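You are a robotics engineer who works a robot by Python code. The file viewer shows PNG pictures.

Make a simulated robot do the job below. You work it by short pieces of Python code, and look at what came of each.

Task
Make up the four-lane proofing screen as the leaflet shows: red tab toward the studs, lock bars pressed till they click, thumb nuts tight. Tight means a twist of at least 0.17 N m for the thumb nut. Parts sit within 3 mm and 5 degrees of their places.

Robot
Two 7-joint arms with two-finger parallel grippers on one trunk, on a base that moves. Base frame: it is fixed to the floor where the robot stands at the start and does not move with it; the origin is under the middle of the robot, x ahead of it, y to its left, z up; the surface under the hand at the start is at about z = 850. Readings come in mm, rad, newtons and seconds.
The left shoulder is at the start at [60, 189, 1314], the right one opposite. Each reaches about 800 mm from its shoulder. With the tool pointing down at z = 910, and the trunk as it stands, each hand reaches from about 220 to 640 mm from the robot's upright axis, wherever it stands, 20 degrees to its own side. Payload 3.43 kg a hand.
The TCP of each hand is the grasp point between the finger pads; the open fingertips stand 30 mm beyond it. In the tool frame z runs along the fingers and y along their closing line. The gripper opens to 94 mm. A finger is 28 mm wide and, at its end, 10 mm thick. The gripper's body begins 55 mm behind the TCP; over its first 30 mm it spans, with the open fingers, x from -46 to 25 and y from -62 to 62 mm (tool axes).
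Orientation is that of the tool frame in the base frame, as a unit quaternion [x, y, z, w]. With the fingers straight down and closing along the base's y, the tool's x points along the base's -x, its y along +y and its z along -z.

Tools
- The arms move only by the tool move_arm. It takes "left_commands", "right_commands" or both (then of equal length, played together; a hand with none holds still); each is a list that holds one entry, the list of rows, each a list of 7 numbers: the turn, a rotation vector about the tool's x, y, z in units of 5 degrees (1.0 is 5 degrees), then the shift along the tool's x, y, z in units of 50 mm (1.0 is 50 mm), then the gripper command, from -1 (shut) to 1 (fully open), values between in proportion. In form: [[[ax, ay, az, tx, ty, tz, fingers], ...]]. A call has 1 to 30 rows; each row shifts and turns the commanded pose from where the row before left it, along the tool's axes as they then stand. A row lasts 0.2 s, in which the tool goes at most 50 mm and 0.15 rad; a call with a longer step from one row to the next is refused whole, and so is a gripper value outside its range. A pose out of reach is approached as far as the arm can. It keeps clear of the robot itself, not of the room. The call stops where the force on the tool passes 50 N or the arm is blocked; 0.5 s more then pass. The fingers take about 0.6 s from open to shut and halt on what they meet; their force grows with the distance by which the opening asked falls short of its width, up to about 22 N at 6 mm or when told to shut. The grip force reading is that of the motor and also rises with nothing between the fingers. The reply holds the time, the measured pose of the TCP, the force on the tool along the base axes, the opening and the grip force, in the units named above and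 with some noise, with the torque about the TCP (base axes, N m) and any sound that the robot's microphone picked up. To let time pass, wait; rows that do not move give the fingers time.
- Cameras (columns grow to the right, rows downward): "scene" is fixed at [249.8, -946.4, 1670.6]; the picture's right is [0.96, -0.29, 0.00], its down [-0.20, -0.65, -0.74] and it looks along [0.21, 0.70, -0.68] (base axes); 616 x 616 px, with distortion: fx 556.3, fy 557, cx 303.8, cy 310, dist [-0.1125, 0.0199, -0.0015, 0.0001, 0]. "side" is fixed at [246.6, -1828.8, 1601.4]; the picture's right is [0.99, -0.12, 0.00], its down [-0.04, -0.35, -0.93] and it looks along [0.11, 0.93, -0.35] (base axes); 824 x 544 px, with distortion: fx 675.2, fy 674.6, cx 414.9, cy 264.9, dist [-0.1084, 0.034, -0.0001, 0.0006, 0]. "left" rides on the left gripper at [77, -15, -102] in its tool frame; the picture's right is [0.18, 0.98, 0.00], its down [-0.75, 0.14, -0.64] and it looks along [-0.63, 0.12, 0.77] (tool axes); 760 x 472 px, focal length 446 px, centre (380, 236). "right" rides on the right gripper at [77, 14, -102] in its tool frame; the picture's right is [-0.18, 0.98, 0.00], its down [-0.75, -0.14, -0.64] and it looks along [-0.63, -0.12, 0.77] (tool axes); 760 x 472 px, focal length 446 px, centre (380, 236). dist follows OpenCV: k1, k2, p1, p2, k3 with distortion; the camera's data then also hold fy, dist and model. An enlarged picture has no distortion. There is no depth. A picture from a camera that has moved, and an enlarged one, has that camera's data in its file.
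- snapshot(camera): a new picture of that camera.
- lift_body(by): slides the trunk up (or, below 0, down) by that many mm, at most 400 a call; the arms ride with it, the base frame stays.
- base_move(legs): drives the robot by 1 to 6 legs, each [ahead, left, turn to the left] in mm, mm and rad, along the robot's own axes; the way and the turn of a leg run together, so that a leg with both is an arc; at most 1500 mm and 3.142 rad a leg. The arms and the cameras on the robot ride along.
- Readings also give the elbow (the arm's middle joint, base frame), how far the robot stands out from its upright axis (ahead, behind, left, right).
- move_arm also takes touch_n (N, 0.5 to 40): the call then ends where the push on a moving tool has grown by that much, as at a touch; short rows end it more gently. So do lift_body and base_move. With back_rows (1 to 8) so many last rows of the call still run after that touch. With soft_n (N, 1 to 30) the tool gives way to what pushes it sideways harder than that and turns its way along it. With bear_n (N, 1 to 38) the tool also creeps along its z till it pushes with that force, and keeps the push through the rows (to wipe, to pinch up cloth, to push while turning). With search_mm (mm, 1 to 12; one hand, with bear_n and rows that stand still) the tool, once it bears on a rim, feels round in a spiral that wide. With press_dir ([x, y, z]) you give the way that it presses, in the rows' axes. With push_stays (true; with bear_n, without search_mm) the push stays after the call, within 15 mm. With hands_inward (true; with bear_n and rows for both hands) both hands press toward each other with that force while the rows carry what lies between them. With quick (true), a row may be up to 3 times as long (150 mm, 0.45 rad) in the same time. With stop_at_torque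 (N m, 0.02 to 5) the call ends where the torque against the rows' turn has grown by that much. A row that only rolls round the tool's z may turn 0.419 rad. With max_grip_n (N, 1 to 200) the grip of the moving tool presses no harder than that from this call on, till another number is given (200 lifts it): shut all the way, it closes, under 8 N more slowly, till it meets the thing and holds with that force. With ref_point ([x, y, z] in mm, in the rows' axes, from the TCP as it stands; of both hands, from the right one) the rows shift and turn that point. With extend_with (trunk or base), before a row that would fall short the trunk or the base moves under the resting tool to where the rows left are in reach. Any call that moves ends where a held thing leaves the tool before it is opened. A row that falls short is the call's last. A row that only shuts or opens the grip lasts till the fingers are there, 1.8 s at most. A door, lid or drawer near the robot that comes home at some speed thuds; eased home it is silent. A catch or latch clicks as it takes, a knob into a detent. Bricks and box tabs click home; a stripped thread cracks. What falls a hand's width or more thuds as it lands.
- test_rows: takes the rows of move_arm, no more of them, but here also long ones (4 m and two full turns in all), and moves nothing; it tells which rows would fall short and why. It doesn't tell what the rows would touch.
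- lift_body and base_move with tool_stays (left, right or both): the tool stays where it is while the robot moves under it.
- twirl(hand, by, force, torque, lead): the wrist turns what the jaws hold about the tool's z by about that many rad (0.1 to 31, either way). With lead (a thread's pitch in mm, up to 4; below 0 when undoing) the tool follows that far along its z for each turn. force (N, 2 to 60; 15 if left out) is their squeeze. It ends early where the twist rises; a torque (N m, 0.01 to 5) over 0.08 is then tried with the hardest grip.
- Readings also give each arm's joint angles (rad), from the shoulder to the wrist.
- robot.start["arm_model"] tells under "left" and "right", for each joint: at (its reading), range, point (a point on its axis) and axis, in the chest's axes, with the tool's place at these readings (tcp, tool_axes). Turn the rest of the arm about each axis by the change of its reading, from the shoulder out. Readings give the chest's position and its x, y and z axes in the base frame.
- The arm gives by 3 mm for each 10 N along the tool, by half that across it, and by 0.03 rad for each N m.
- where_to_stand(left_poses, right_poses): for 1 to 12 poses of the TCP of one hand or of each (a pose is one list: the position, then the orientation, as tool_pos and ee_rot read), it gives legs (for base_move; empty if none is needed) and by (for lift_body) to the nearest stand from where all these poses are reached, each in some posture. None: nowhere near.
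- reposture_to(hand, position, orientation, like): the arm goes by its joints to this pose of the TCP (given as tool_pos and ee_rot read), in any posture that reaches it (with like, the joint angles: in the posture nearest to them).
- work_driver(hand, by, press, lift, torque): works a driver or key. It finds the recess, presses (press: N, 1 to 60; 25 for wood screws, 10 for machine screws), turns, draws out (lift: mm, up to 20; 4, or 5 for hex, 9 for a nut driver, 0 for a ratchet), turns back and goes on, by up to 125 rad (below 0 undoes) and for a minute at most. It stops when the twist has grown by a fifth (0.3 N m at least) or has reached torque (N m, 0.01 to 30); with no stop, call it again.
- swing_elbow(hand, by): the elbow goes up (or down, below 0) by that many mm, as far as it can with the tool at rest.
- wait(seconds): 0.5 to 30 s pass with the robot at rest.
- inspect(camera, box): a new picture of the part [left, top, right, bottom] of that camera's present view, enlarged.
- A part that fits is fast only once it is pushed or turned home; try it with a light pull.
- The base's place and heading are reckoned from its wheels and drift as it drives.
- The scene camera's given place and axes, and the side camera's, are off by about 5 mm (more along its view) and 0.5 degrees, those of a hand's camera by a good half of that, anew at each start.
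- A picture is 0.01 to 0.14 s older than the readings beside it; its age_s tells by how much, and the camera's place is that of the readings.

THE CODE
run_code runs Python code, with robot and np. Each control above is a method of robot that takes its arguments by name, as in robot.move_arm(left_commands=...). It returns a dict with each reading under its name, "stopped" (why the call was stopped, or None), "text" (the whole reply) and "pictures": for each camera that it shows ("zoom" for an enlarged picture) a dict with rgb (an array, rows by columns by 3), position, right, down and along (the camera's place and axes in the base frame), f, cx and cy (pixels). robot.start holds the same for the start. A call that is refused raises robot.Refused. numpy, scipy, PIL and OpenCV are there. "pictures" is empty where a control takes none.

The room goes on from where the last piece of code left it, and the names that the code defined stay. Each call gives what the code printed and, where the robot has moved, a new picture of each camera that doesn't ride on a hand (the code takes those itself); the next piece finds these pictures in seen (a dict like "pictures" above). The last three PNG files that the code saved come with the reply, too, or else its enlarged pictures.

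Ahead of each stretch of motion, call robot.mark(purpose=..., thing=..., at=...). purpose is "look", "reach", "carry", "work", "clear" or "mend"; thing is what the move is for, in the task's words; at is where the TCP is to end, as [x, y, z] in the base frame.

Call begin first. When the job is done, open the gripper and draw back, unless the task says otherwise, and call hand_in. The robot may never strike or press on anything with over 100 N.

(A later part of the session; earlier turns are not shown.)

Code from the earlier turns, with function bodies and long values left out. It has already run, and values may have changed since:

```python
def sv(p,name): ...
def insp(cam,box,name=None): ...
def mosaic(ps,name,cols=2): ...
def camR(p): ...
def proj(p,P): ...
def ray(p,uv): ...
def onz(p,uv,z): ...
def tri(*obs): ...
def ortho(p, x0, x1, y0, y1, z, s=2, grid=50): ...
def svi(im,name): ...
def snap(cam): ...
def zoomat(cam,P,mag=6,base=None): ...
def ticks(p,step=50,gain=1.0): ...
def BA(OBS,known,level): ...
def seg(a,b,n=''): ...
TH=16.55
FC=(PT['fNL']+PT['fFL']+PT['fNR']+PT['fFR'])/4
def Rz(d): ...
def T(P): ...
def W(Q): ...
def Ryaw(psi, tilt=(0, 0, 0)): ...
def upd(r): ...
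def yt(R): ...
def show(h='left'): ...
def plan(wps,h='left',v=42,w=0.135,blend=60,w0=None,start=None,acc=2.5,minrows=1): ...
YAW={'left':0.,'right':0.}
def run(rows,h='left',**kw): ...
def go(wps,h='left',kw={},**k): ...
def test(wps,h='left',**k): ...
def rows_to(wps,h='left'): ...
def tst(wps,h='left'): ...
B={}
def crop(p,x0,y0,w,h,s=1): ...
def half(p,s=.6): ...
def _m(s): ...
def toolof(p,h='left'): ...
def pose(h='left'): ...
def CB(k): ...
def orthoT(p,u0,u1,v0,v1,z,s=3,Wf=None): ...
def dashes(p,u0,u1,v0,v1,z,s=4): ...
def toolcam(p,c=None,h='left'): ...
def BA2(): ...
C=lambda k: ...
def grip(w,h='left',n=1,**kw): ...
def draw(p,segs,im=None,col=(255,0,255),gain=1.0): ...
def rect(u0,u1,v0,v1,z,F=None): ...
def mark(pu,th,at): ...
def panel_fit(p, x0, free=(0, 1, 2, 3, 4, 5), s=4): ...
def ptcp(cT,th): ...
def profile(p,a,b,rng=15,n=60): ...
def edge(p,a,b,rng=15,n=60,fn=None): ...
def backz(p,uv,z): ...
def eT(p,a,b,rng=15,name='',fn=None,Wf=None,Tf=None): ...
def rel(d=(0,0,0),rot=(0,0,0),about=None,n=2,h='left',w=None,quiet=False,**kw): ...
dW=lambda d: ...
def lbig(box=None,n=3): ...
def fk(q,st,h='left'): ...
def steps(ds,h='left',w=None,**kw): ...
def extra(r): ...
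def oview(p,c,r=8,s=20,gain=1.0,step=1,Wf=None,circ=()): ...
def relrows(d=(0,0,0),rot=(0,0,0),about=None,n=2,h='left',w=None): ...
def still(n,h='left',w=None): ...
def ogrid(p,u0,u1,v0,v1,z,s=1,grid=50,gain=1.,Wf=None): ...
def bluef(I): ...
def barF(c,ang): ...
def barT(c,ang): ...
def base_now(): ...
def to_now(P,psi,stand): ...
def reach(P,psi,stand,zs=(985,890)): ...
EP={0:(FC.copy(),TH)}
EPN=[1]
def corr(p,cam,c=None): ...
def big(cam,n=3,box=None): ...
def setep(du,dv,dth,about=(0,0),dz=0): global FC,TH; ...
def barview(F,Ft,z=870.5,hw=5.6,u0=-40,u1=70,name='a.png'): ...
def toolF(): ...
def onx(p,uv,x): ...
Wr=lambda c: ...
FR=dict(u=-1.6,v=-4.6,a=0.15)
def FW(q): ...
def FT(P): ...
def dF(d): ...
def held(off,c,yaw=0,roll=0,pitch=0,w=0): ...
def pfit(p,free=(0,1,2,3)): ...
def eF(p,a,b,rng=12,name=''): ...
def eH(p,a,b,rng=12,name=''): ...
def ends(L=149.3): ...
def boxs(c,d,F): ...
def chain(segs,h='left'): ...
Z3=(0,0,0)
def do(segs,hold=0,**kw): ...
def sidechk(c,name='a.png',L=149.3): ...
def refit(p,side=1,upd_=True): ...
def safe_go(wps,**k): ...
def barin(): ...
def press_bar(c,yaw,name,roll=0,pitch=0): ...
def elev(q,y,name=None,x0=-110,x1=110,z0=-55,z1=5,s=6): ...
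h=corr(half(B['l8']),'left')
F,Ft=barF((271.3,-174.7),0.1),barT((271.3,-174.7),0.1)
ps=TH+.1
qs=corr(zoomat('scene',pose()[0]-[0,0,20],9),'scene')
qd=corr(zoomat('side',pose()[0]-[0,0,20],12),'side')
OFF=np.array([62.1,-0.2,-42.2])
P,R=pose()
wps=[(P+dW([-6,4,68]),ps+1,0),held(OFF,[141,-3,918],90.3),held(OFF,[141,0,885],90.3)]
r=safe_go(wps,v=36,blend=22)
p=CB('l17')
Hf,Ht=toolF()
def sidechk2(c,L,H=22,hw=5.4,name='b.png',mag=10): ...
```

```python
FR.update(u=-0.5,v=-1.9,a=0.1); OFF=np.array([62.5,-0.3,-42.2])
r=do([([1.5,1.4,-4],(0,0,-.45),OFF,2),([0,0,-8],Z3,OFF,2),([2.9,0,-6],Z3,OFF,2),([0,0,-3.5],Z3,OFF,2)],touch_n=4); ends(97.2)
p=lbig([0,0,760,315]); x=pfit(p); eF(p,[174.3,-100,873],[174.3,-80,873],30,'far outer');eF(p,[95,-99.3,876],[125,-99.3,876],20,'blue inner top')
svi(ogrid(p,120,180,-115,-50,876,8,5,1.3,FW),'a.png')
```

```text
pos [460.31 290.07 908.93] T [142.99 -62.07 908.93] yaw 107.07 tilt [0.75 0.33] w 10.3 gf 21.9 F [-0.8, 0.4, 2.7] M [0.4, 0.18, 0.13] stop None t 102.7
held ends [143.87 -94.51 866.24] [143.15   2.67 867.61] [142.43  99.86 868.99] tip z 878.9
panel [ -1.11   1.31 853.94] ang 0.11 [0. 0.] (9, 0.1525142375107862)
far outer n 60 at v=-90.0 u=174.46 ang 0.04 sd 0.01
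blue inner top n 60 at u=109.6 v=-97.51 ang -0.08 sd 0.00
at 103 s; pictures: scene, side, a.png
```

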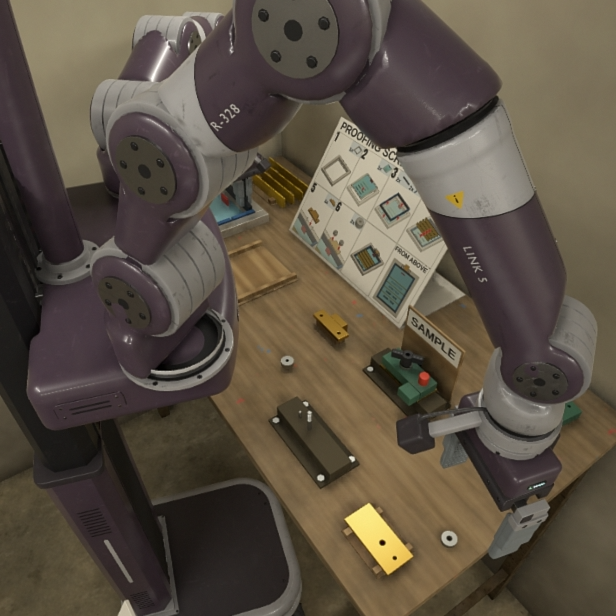

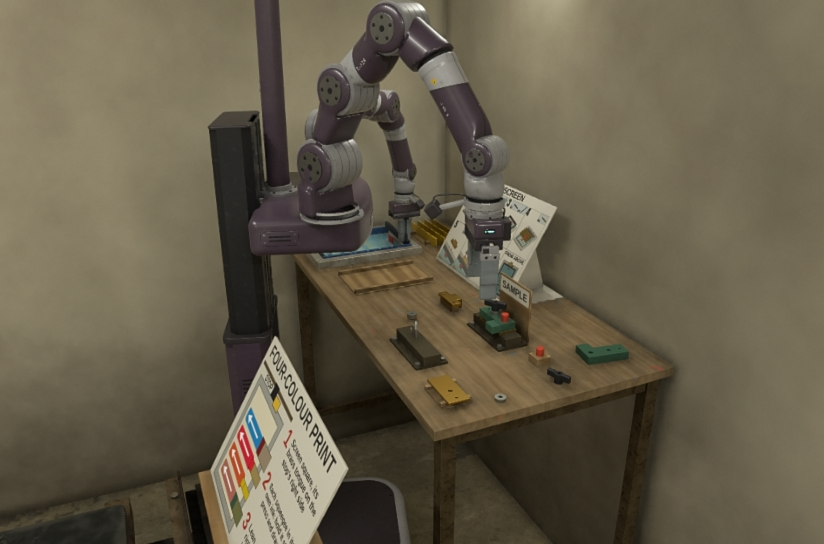

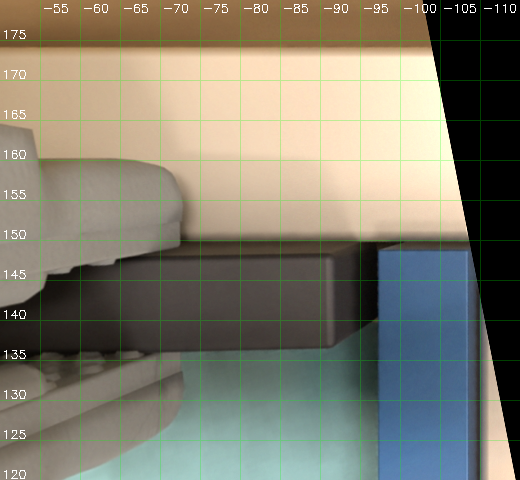

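```python
Hf,Ht=toolF()
q=corr(zoomat('side',FW([140,0,875]),12),'side'); q2=corr(zoomat('side',FW([140,85,875]),24),'side')
mosaic([draw(q,boxs(OFF,[97.2,5.4,22],Hf),gain=1.5),ticks(q2,gain=1.7)],'a.png')
eH(p,[-30,5.4,-20.3],[-20,5.4,-20.3],14,'left');eH(p,[-30,-5.4,-20.3],[-20,-5.4,-20.3],5,'right');eH(p,[-35,-4,-20.3],[-35,4,-20.3],20,'end')
svi(ogrid(p,-55,0,-15,15,-20.3,14,5,2,Hf),'b.png')
```

```text
left n 60 at u=-25.0 v=5.03 ang 0.93 sd 0.01
right n 60 at u=-25.0 v=-5.33 ang 0.55 sd 0.01
end n 60 at v=-0.0 u=-35.81 ang 0.14 sd 0.04
at 103 s; pictures: a.png, b.png
```

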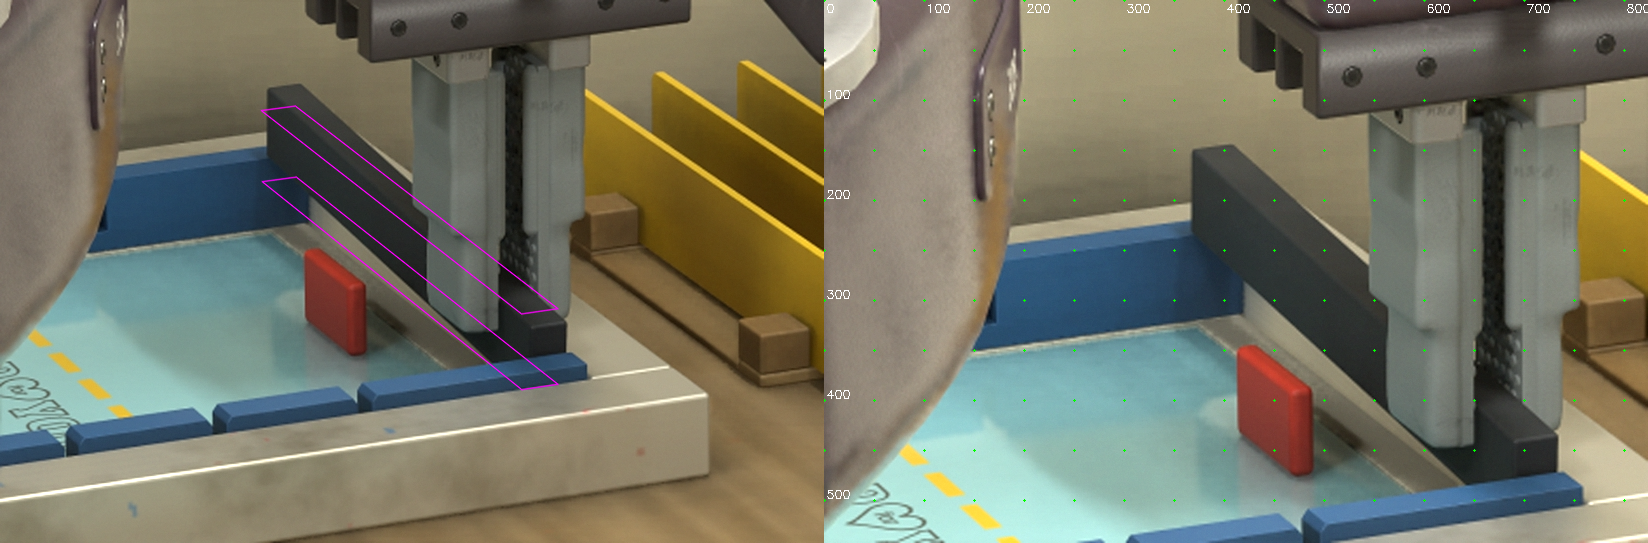

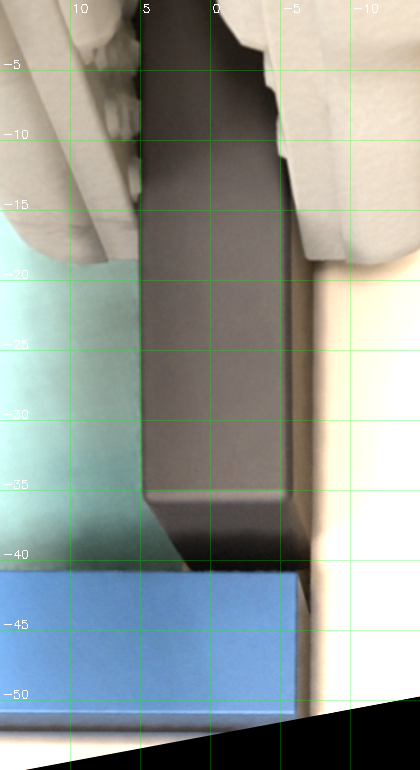

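```python
mark('mend','black lock bar',held(OFF,[145,1,862],90)[0])
TIP=np.array([0,0,-27.])
r=do([([0,-2.0,0],Z3,TIP,2),([0.3,0,-0.5],(-2.7,0,-.2),TIP,4)]); ends(97.2)
Hf,Ht=toolF()
q=corr(zoomat('side',FW([140,0,875]),12),'side')
svi(draw(q,boxs([144.8,1,854],[5.4,97.2,22],FW),gain=1.5),'b.png')
p=lbig([0,0,760,315]); x=pfit(p); eF(p,[174.3,-100,873],[174.3,-80,873],30,'far outer');eF(p,[95,-98,876],[125,-98,876],20,'blue inner top')
eH(p,[-30,5.4,-21.5],[-20,5.4,-21.5],14,'left');eH(p,[-30,-5.4,-21.5],[-20,-5.4,-21.5],5,'right')
svi(ogrid(p,120,180,-115,-50,876,8,5,1.3,FW),'a.png')
```

```text
pos [460.73 289.3  905.27] T [143.17 -62.92 905.27] yaw 106.48 tilt [-2.6  -0.44] w 10.3 gf 22.0 F [-1.1, -0.8, -0.1] M [-0.09, 0.02, 0.1] stop None t 104.1
held ends [143.53 -97.86 864.69] [143.81  -0.76 860.25] [144.08  96.33 855.81] tip z 875.3
panel [ -1.4    1.48 852.68] ang 0.16 [0. 0.] (8, 0.14329253788736196)
far outer n 60 at v=-90.0 u=174.14 ang 0.01 sd 0.01
blue inner top n 48 at u=112.5 v=-97.66 ang -0.04 sd 0.01
left n 60 at u=-25.1 v=5.23 ang 0.20 sd 0.00
right n 60 at u=-25.1 v=-5.68 ang 0.16 sd 0.01
at 104 s; pictures: scene, side, b.png, a.png
```

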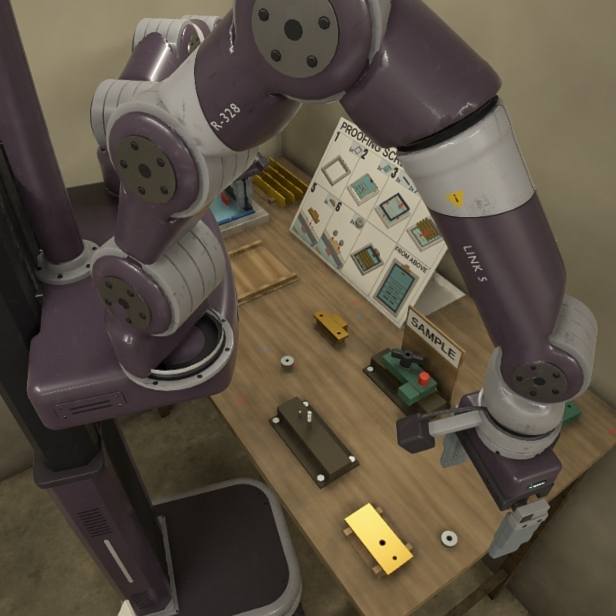

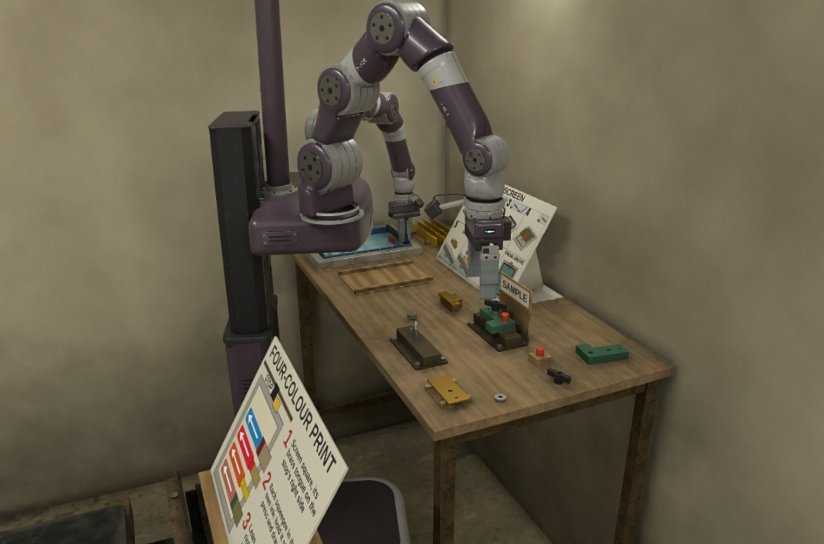

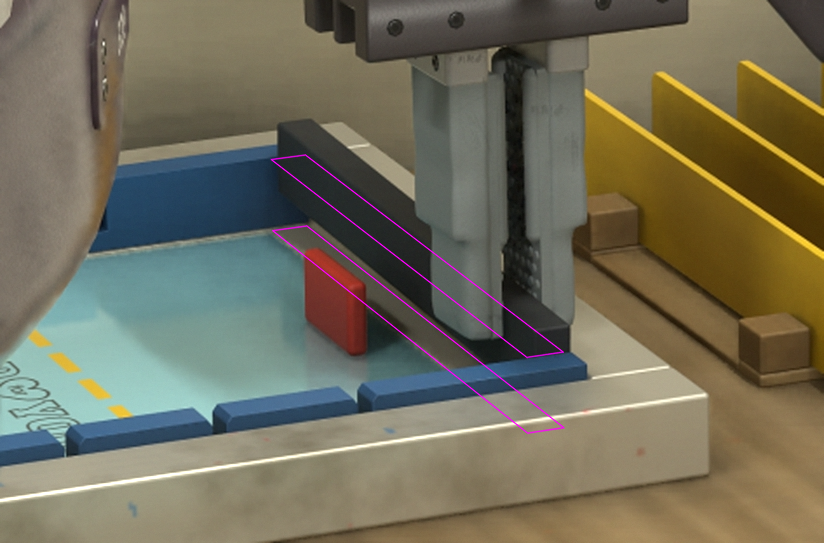

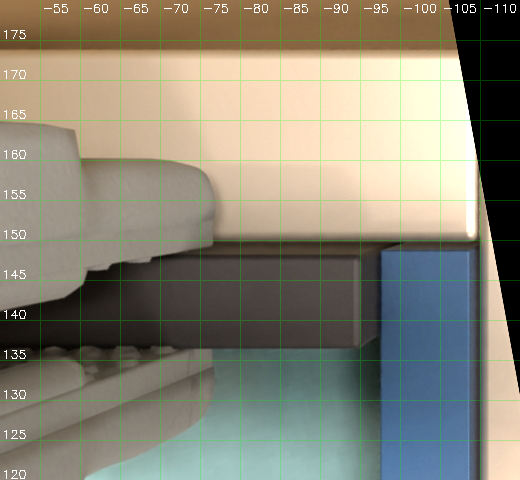

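```python
mark('carry','black lock bar',pose()[0]-[0,0,1])
r=run(chain([([0,0,-1],Z3,TIP,1)])+still(1,w=16)); show(); extra(r)
p=lbig([253,0,507,315]); svi(ogrid(p,120,180,-115,-50,876,8,5,1.3,FW),'a.png')
e1=eF(p,[138.5,-92,877.5],[138.5,-80,877.5],24,'bar inner edge'); e2=eF(p,[174.3,-100,873],[174.3,-80,873],24,'far outer')
gap=FT(backz(p,e2,873))[:,0].mean()-FT(backz(p,e1,877.5))[:,0].mean()-35; print('gap',gap)
q=corr(zoomat('side',FW([140,0,875]),12),'side'); svi(draw(q,boxs([146,1,855.3],[5.4,97.2,22],FW),gain=1.5),'b.png')
```

```text
pos [462.07 288.22 905.68] T [144.15 -64.33 905.68] yaw 106.51 tilt [-2.69 -0.43] w 16.1 gf 0.1 F [-0.1, 0.4, 0.7] M [-0.01, -0.02, -0.01] stop None t 104.9
bar inner edge n 60 at v=-86.0 u=138.94 ang -0.12 sd 0.00
far outer n 60 at v=-89.9 u=175.34 ang 0.00 sd 0.01
gap 1.3983639001686754
at 105 s; pictures: scene, side, a.png, b.png
```

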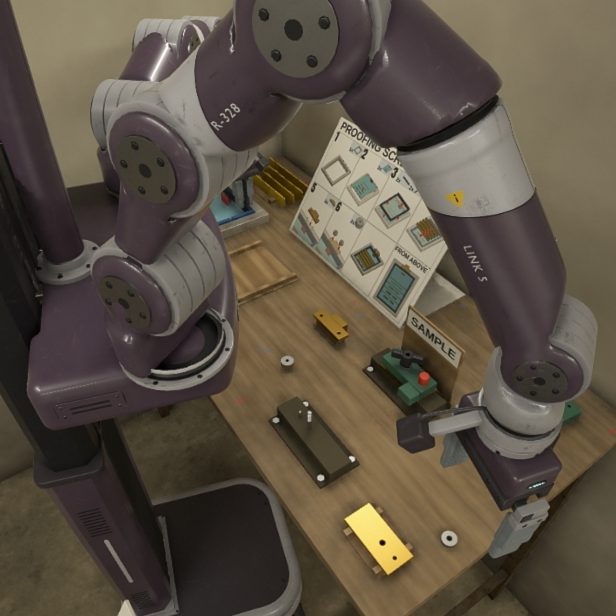

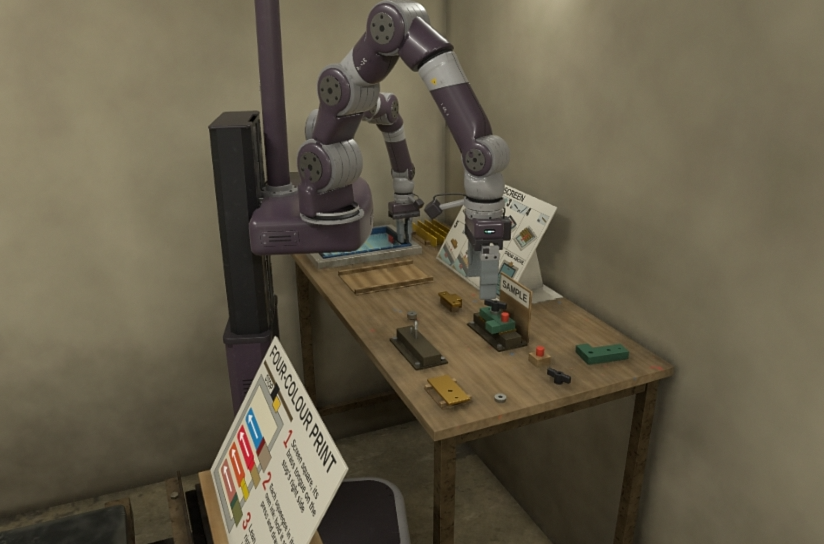

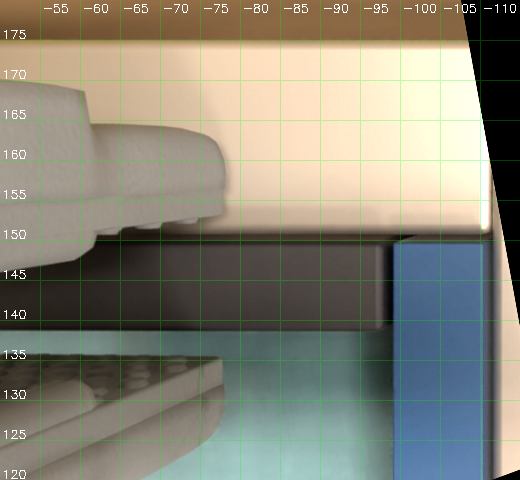

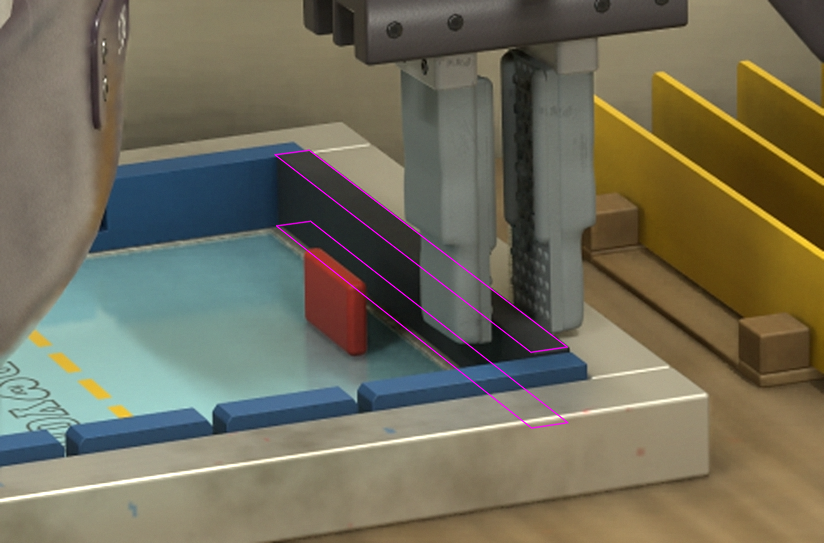

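```python
FR.update(u=0.0)
mark('work','black lock bar',FW([143,0,906]))
P,R=pose(); TP=[0,0,-30]
wps=[(P+[0,0,12],YAW['left'],16,yt(R)[1]),held(TP,[142,-56,901],90,0,0,6),held(TP,[142,-4,901],90),held(TP,[142.5,0,885],90)]
r=safe_go(wps,v=25,blend=10)
r=steps([[0,0,-5]]+[[0,0,-2]]*9,touch_n=25)
B['l18']=big('left'); p=CB('l18'); x=pfit(p); sv(half(p,.5),'a.png')
sv(zoomat('side',FW([140,0,875]),12),'b.png')
```

```text
pos [442.12 346.6  913.57] T [141.66  -2.69 913.57] yaw 107.04 tilt [0.02 0.07] w 0.2 gf 16.5 F [0.1, 0.5, 1.0] M [-0.02, 0.01, 0.02] stop None t 106.9
  rows 7 err [-0.51 -1.24 -1.43]
pos [442.45 348.88 908.74] T [142.62  -0.61 908.74] yaw 107.09 tilt [0.03 0.02] w 0.2 gf 16.9 F [0.4, -1.5, 6.8] M [-0.1, 0.06, -0.01] stop stopped in row 9 (left hand): the force on the tool changed by as much as was asked; the commanded pose now lies on the row's line, as far along as the tool got t 109.3
  moved [ 0.33  2.27 -4.83]
  >> heard: snap
  >> stopped in row 9 (left hand): the force on the tool changed by as much as was asked; the commanded pose now lies on the row's line, as far along as the tool got
panel [ -0.38   0.65 853.79] ang 0.20 [0. 0.] (12, 0.12582132501029264)
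at 109 s; pictures: scene, side, a.png, b.png
```

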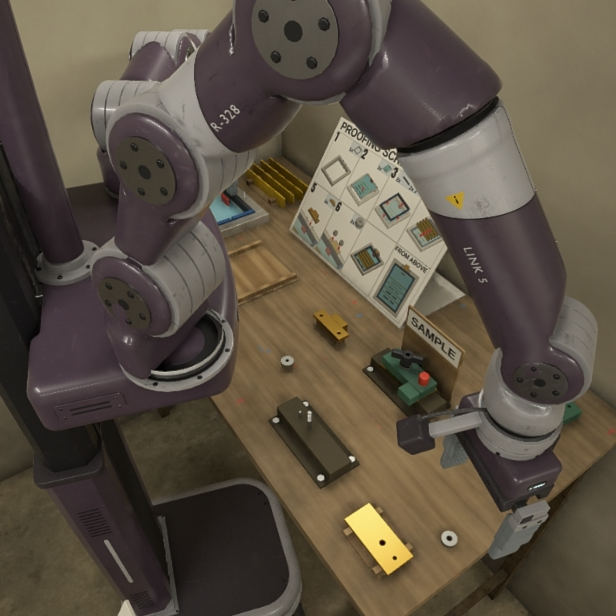

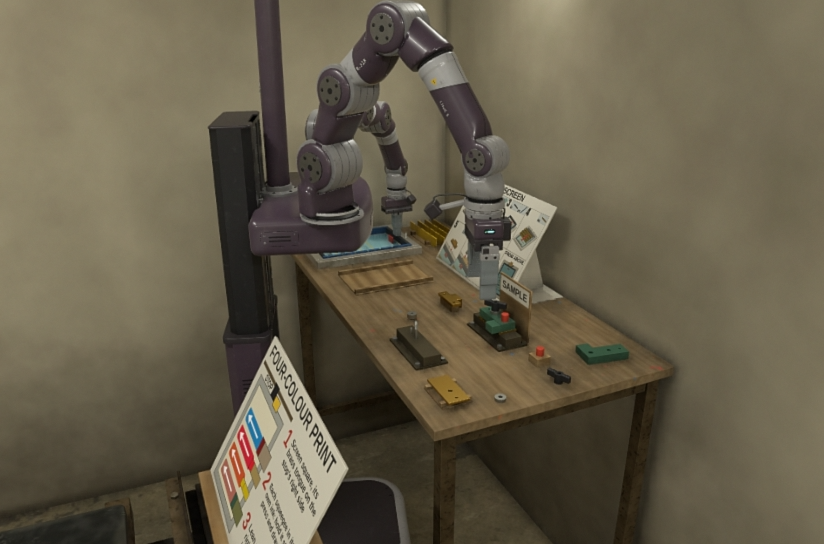

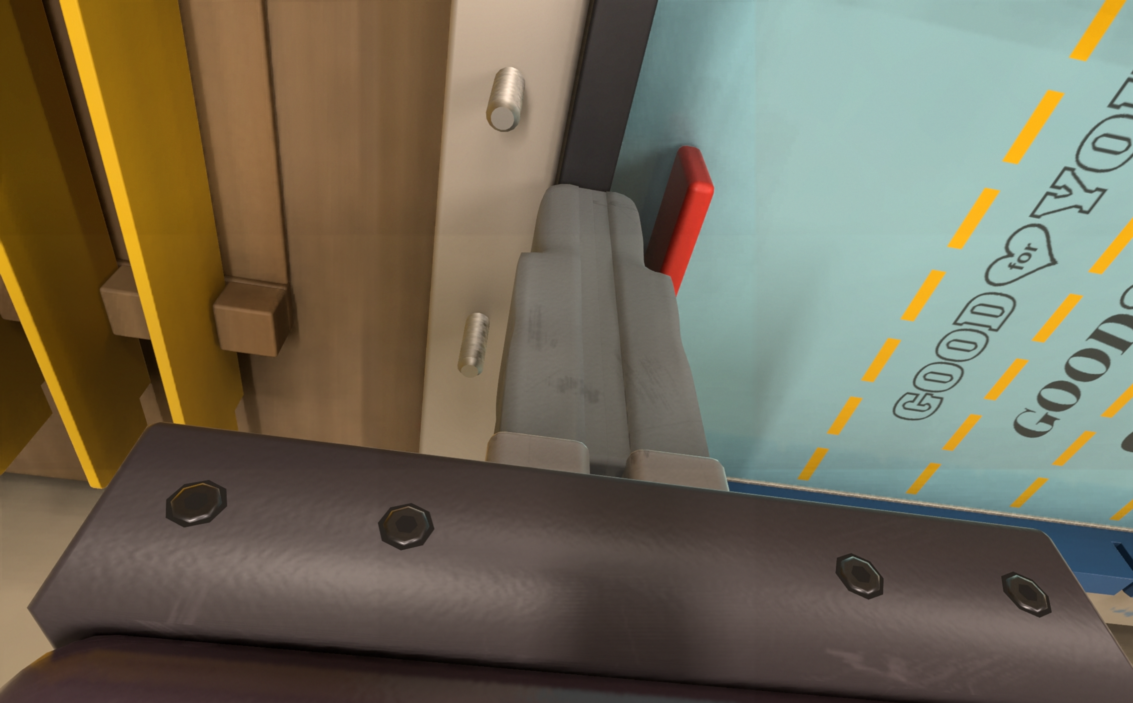

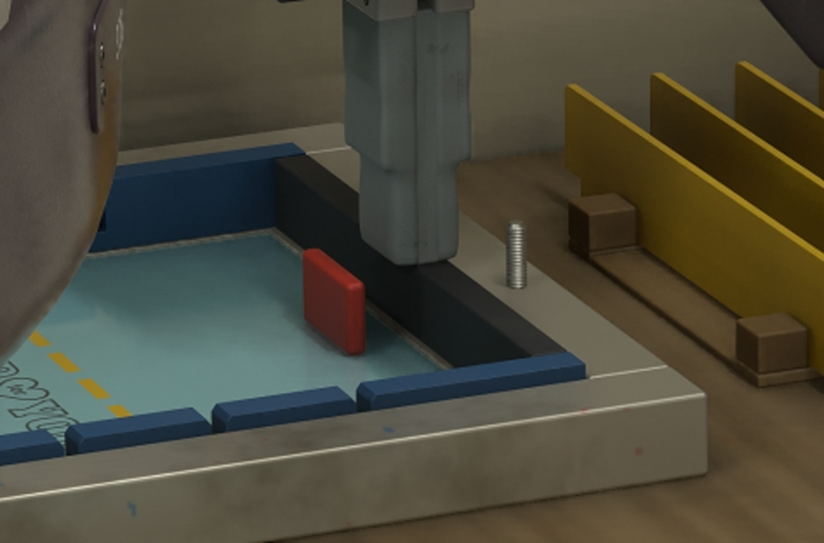

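```python
def vplane(u,ang=0.15,v0=0): return lambda c: W(np.stack([c[...,2],c[...,1],c[...,0]],-1)@Rz(ang).T+[u,v0,0])
svi(np.vstack([ogrid(CB(k),845,895,-130,105,0,6,10,1.3,vplane(u)) for k,u in(('l0',234.4),('l8',233.9),('l16',234),('d8',234.4))]),'a.png')
tg={'d1':((235,-12),106.7),'d4':((319,-12),106.7),'s1':((-84,-2),106.7),'s4':((42,-2),106.7),'tongue':((71,-551),16.7),'tongue90':((71,-551),106.7),'n1':((-46,-576),-30),'n2':((191,-712),16.7),'st':((162,28),106.7)}
for stand in ((180,-182,-15),(213,-192,0),(195,-195,-10)):
    print(stand,{k:reach(W([*c,0]),y,stand,(1030,885) if k=='n2' else (965,885)) for k,(c,y) in tg.items()})
```

```text
(180, -182, -15) {'d1': 'ok 452', 'd4': 'ok 519', 's1': 'ok 304', 's4': 'ok 339', 'tongue': 'ok 305', 'tongue90': 'ok 305', 'n1': 'ok 278', 'n2': 'ok 506', 'st': 'ok 430'}
(213, -192, 0) {'d1': 'ok 450', 'd4': 'ok 519', 's1': 'ok 289', 's4': 'ok 330', 'tongue': 'ok 323', 'tongue90': 'ok 323', 'n1': 'ok 295', 'n2': 'ok 524', 'st': 'ok 424'}
(195, -195, -10) {'d1': 'ok 456', 'd4': 'ok 523', 's1': 'ok 308', 's4': 'ok 343', 'tongue': 'ok 302', 'tongue90': 'ok 302', 'n1': 'ok 274', 'n2': 'ok 503', 'st': 'ok 434'}
at 109 s; pictures: scene, side, a.png
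```

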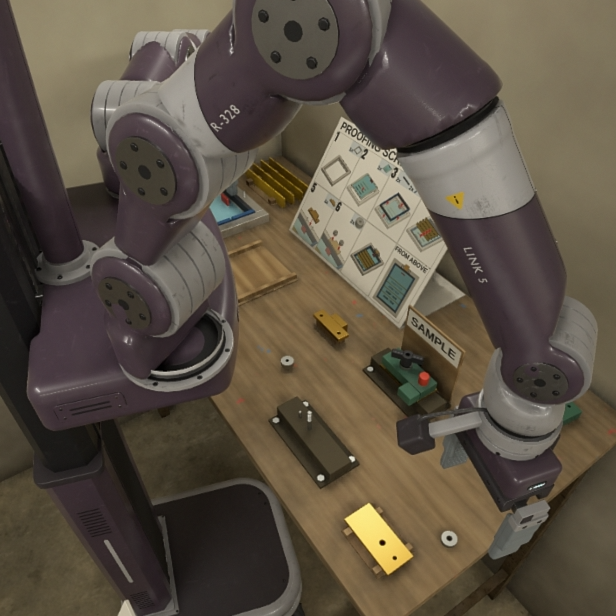

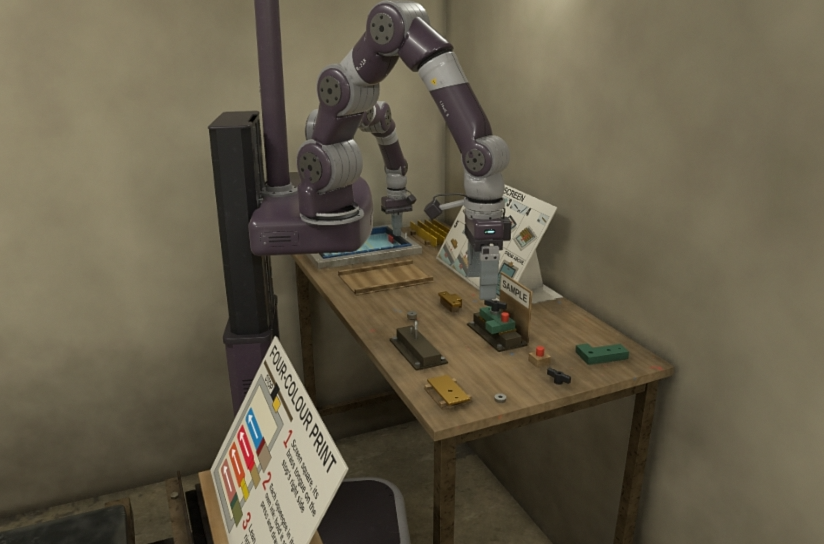

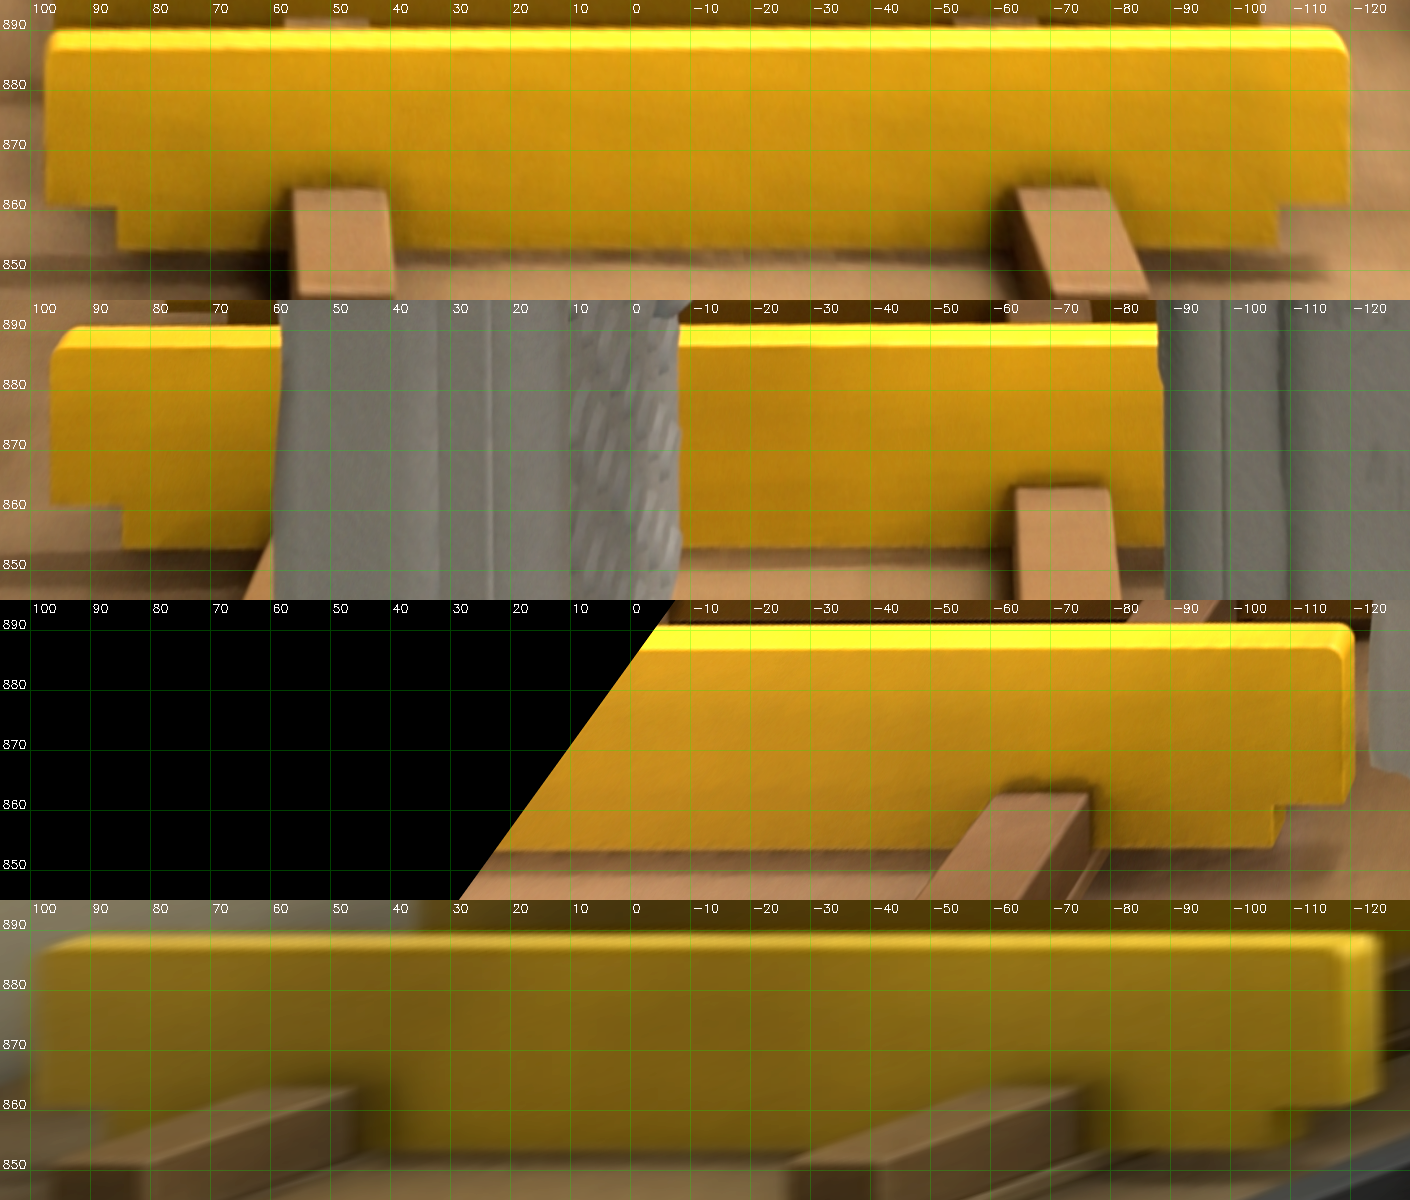

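```python
stand=(184,-182,-14.0); b=base_now()
Q,y=to_now(W([293,-12,965]),TH+90.15,stand)
mark('reach','yellow divider',W([319.5,-11,900]))
P,R=pose(); print(T(Q),y)
r=safe_go([(P+[0,0,30],YAW['left'],5),(Q,y,14)],v=36)
th=np.radians(stand[2])-b[2]; d=Rz(-np.degrees(b[2]+th/2))@[stand[0]-b[0],stand[1]-b[1],0]
r=upd(robot.base_move(legs=[[float(d[0]),float(d[1]),float(th)]])); print(r['stopped'],r['robot x, y, heading']); YAW['left']=TH+90; show(); extra(r)
EPN[0]=2; EP[2]=(FC.copy(),TH)
B['l19']=big('left'); p=CB('l19'); svi(ticks(half(p,.5)),'a.png')
svi(ogrid(p,140,400,-90,130,887.5,4,10),'b.png')
```

```text
[136.62  -5.73 965.  ] 120.41352110243459
pos [437.48 340.86 962.12] T [135.58  -6.87 962.12] yaw 120.18 tilt [0.4  0.01] w 13.1 gf 0.1 F [-0.2, 0.0, 0.5] M [-0.02, 0.03, 0.02] stop None t 110.6
  rows 5 err [-0.67 -1.4  -2.88]
None [180.4, -182.0, -0.234]
pos [585.81 382.71 961.  ] T [289.68  -9.01 961.  ] yaw 106.64 tilt [-0.01  0.01] w 13.1 gf 0.0 F [0.3, 0.5, 0.6] M [0.0, -0.04, 0.02] stop None t 112.5
at 112 s; pictures: scene, side, a.png, b.png
```

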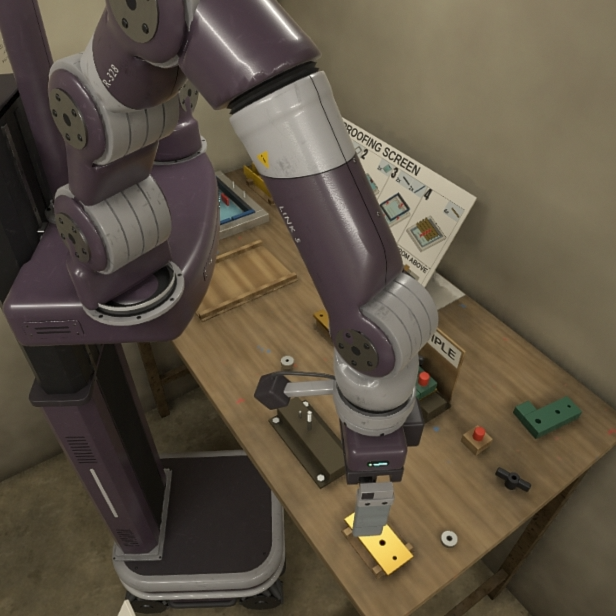

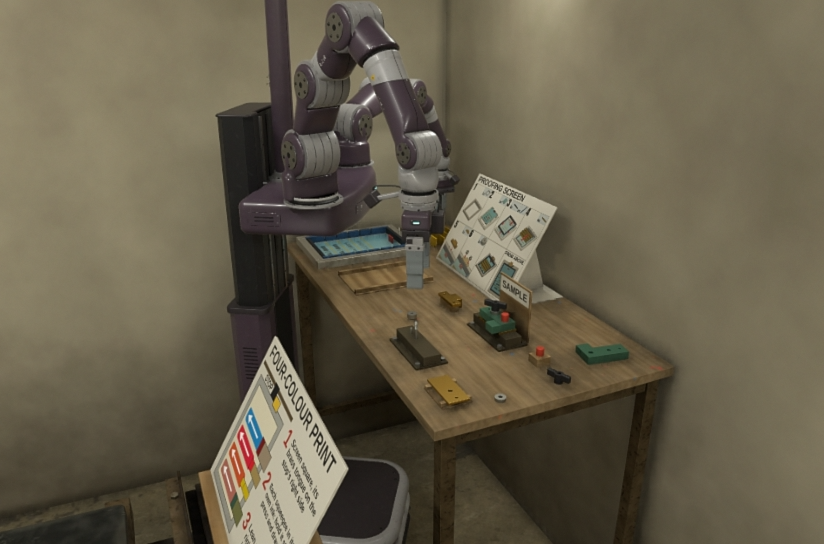

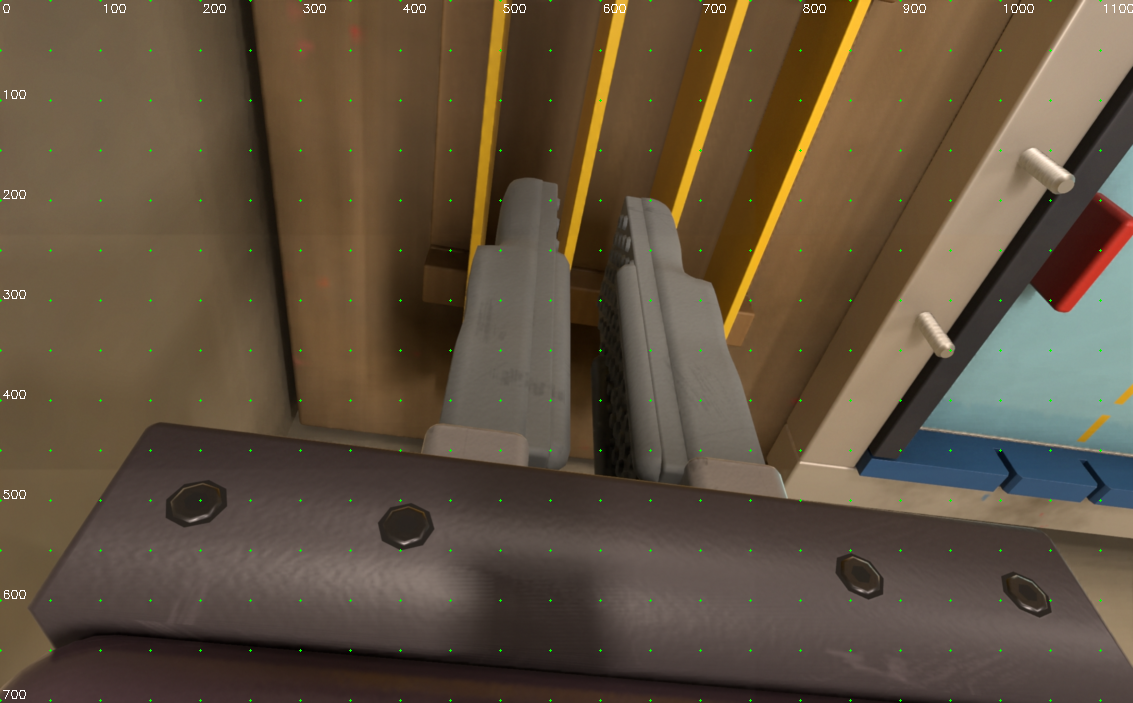

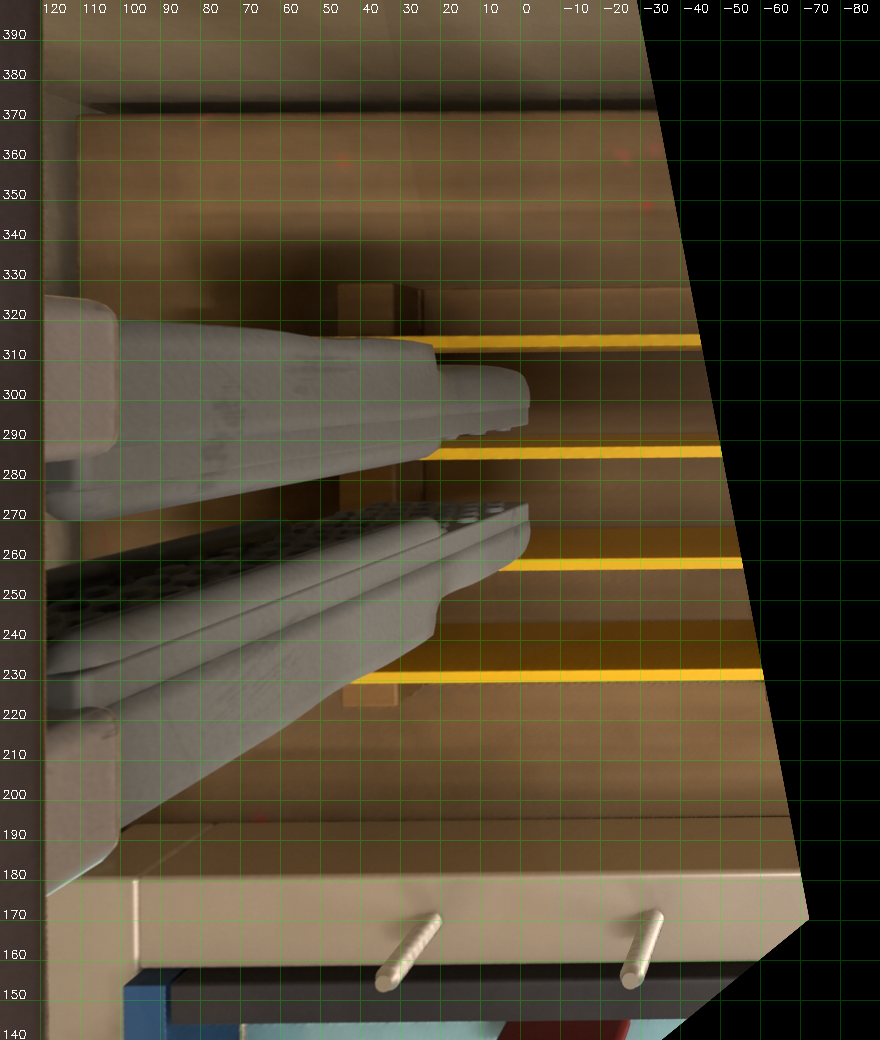

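```python
def yel(I): return np.log(I[...,0]+12)
for k,(v0,v1) in (('l19',(-40,0)),):
    for u in(229.5,285.5,316.3): eT(CB(k),[u,v0,887.5],[u,v1,887.5],8,'div %.1f'%u)
eT(p,[321,60,863.5],[331,60,863.5],10,'block far edge'); eT(p,[213.5,60,863.5],[217,60,863.5],10,'block far edge')
q=CB('l0'); eT(q,[223,56.5,863.5],[232,56.5,863.5],8,'l0 block left');eT(q,[223,42,863.5],[232,42,863.5],8,'l0 block right')
q=CB('l18'); eT(q,[222,57,863.5],[232,57,863.5],14,'l18 block left')
mosaic([oview(CB(k),[u,v,893],circ=[2.1]) for k,u,v in(('l19',157.5,-29),('l19',157,31),('l18',162,-31),('l18',162,29))],'a.png',4)
svi(ogrid(p,205,340,20,80,863.5,7,10,1.6),'b.png')
```

```text
div 229.5 n 60 at v=-20.0 u=229.74 ang 0.56 sd 0.01
div 285.5 n 60 at v=-20.0 u=285.52 ang 0.56 sd 0.01
div 316.3 n 60 at v=-20.0 u=316.46 ang 0.43 sd 0.02
block far edge n 52 at u=326.0 v=60.05 ang 19.97 sd 0.20
block far edge n 60 at u=214.7 v=62.16 ang 0.05 sd 0.01
l0 block left n 60 at u=227.5 v=56.61 ang -0.23 sd 0.04
l0 block right n 60 at u=227.6 v=40.41 ang -0.96 sd 0.03
l18 block left n 53 at u=226.7 v=55.39 ang 8.97 sd 0.15
at 112 s; pictures: a.png, b.png
```

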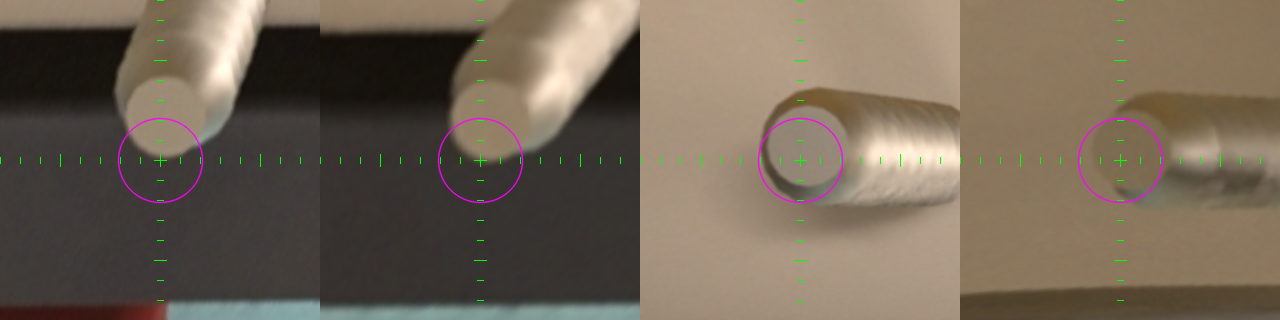

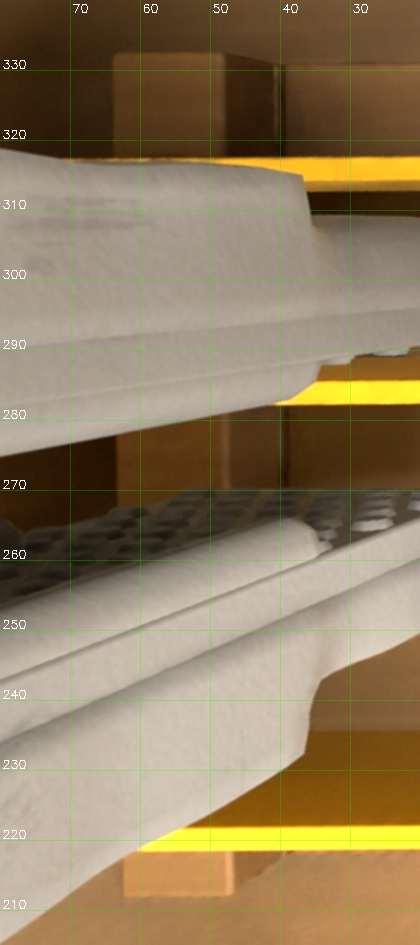

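```python
setep(-4.4,4.6,0.4,about=(235,-11.2)); FR.update(u=1.2,v=-3.9,a=0.25)
def divF(i): c=(235.4+28*i,-11.2+.07*i); return barF(c,90.15),barT(c,90.15)
def div_look(F,Ft,name='a.png'):
    p=lbig([0,0,760,315]); t=Ft(pose()[0]); print('tcp',t)
    x0=t[0]-77+0.23*(t[2]+100-887.5)+4; x1=t[0]-77+0.47*(t[2]+100-887.5)-3
    e=eT(p,[x0,1.4,887.5],[x1,1.4,887.5],22,'div edge',Wf=F,Tf=Ft)
    svi(ogrid(p,30,90,-100,100,864.7,6,10,1.6,F),name); return p,Ft(backz(p,e,887.5))[:,1].mean()-1.4
F,Ft=divF(2); ps=TH+90.15; mark('reach','yellow divider',F([0,0,900]))
r=safe_go([(F([0,0,935]),ps,14),(F([0,0,900]),ps,14)],v=22)
p,dy=div_look(F,Ft)
if abs(Ft(pose()[0])[1]-dy)<1.6: r=grip(0); p,dy=div_look(F,Ft)
sv(half(p,.5),'b.png')
```

```text
FC [300.44 310.39   0.  ] TH 16.95
pos [583.4  385.82 898.5 ] T [292.66 -10.34 898.5 ] yaw 107.24 tilt [-0.07  0.12] w 13.1 gf 0.0 F [0.1, -0.3, 0.1] M [0.0, -0.01, -0.01] stop None t 113.9
  rows 6 err [ 0.99  1.05 -1.5 ]
tcp [  0.72  -1.26 898.5 ]
div edge n 60 at u=-37.0 v=-0.20 ang 0.05 sd 0.01
pos [583.09 385.69 898.31] T [292.33 -10.38 898.31] yaw 107.25 tilt [-0.08  0.17] w 1.9 gf 22.1 F [-0.3, -0.4, 0.2] M [0.03, -0.02, 0.0] stop None t 114.5
tcp [  0.67  -0.93 898.31]
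div edge n 60 at u=-37.1 v=0.38 ang 0.12 sd 0.01
at 115 s; pictures: scene, side, a.png, b.png
```

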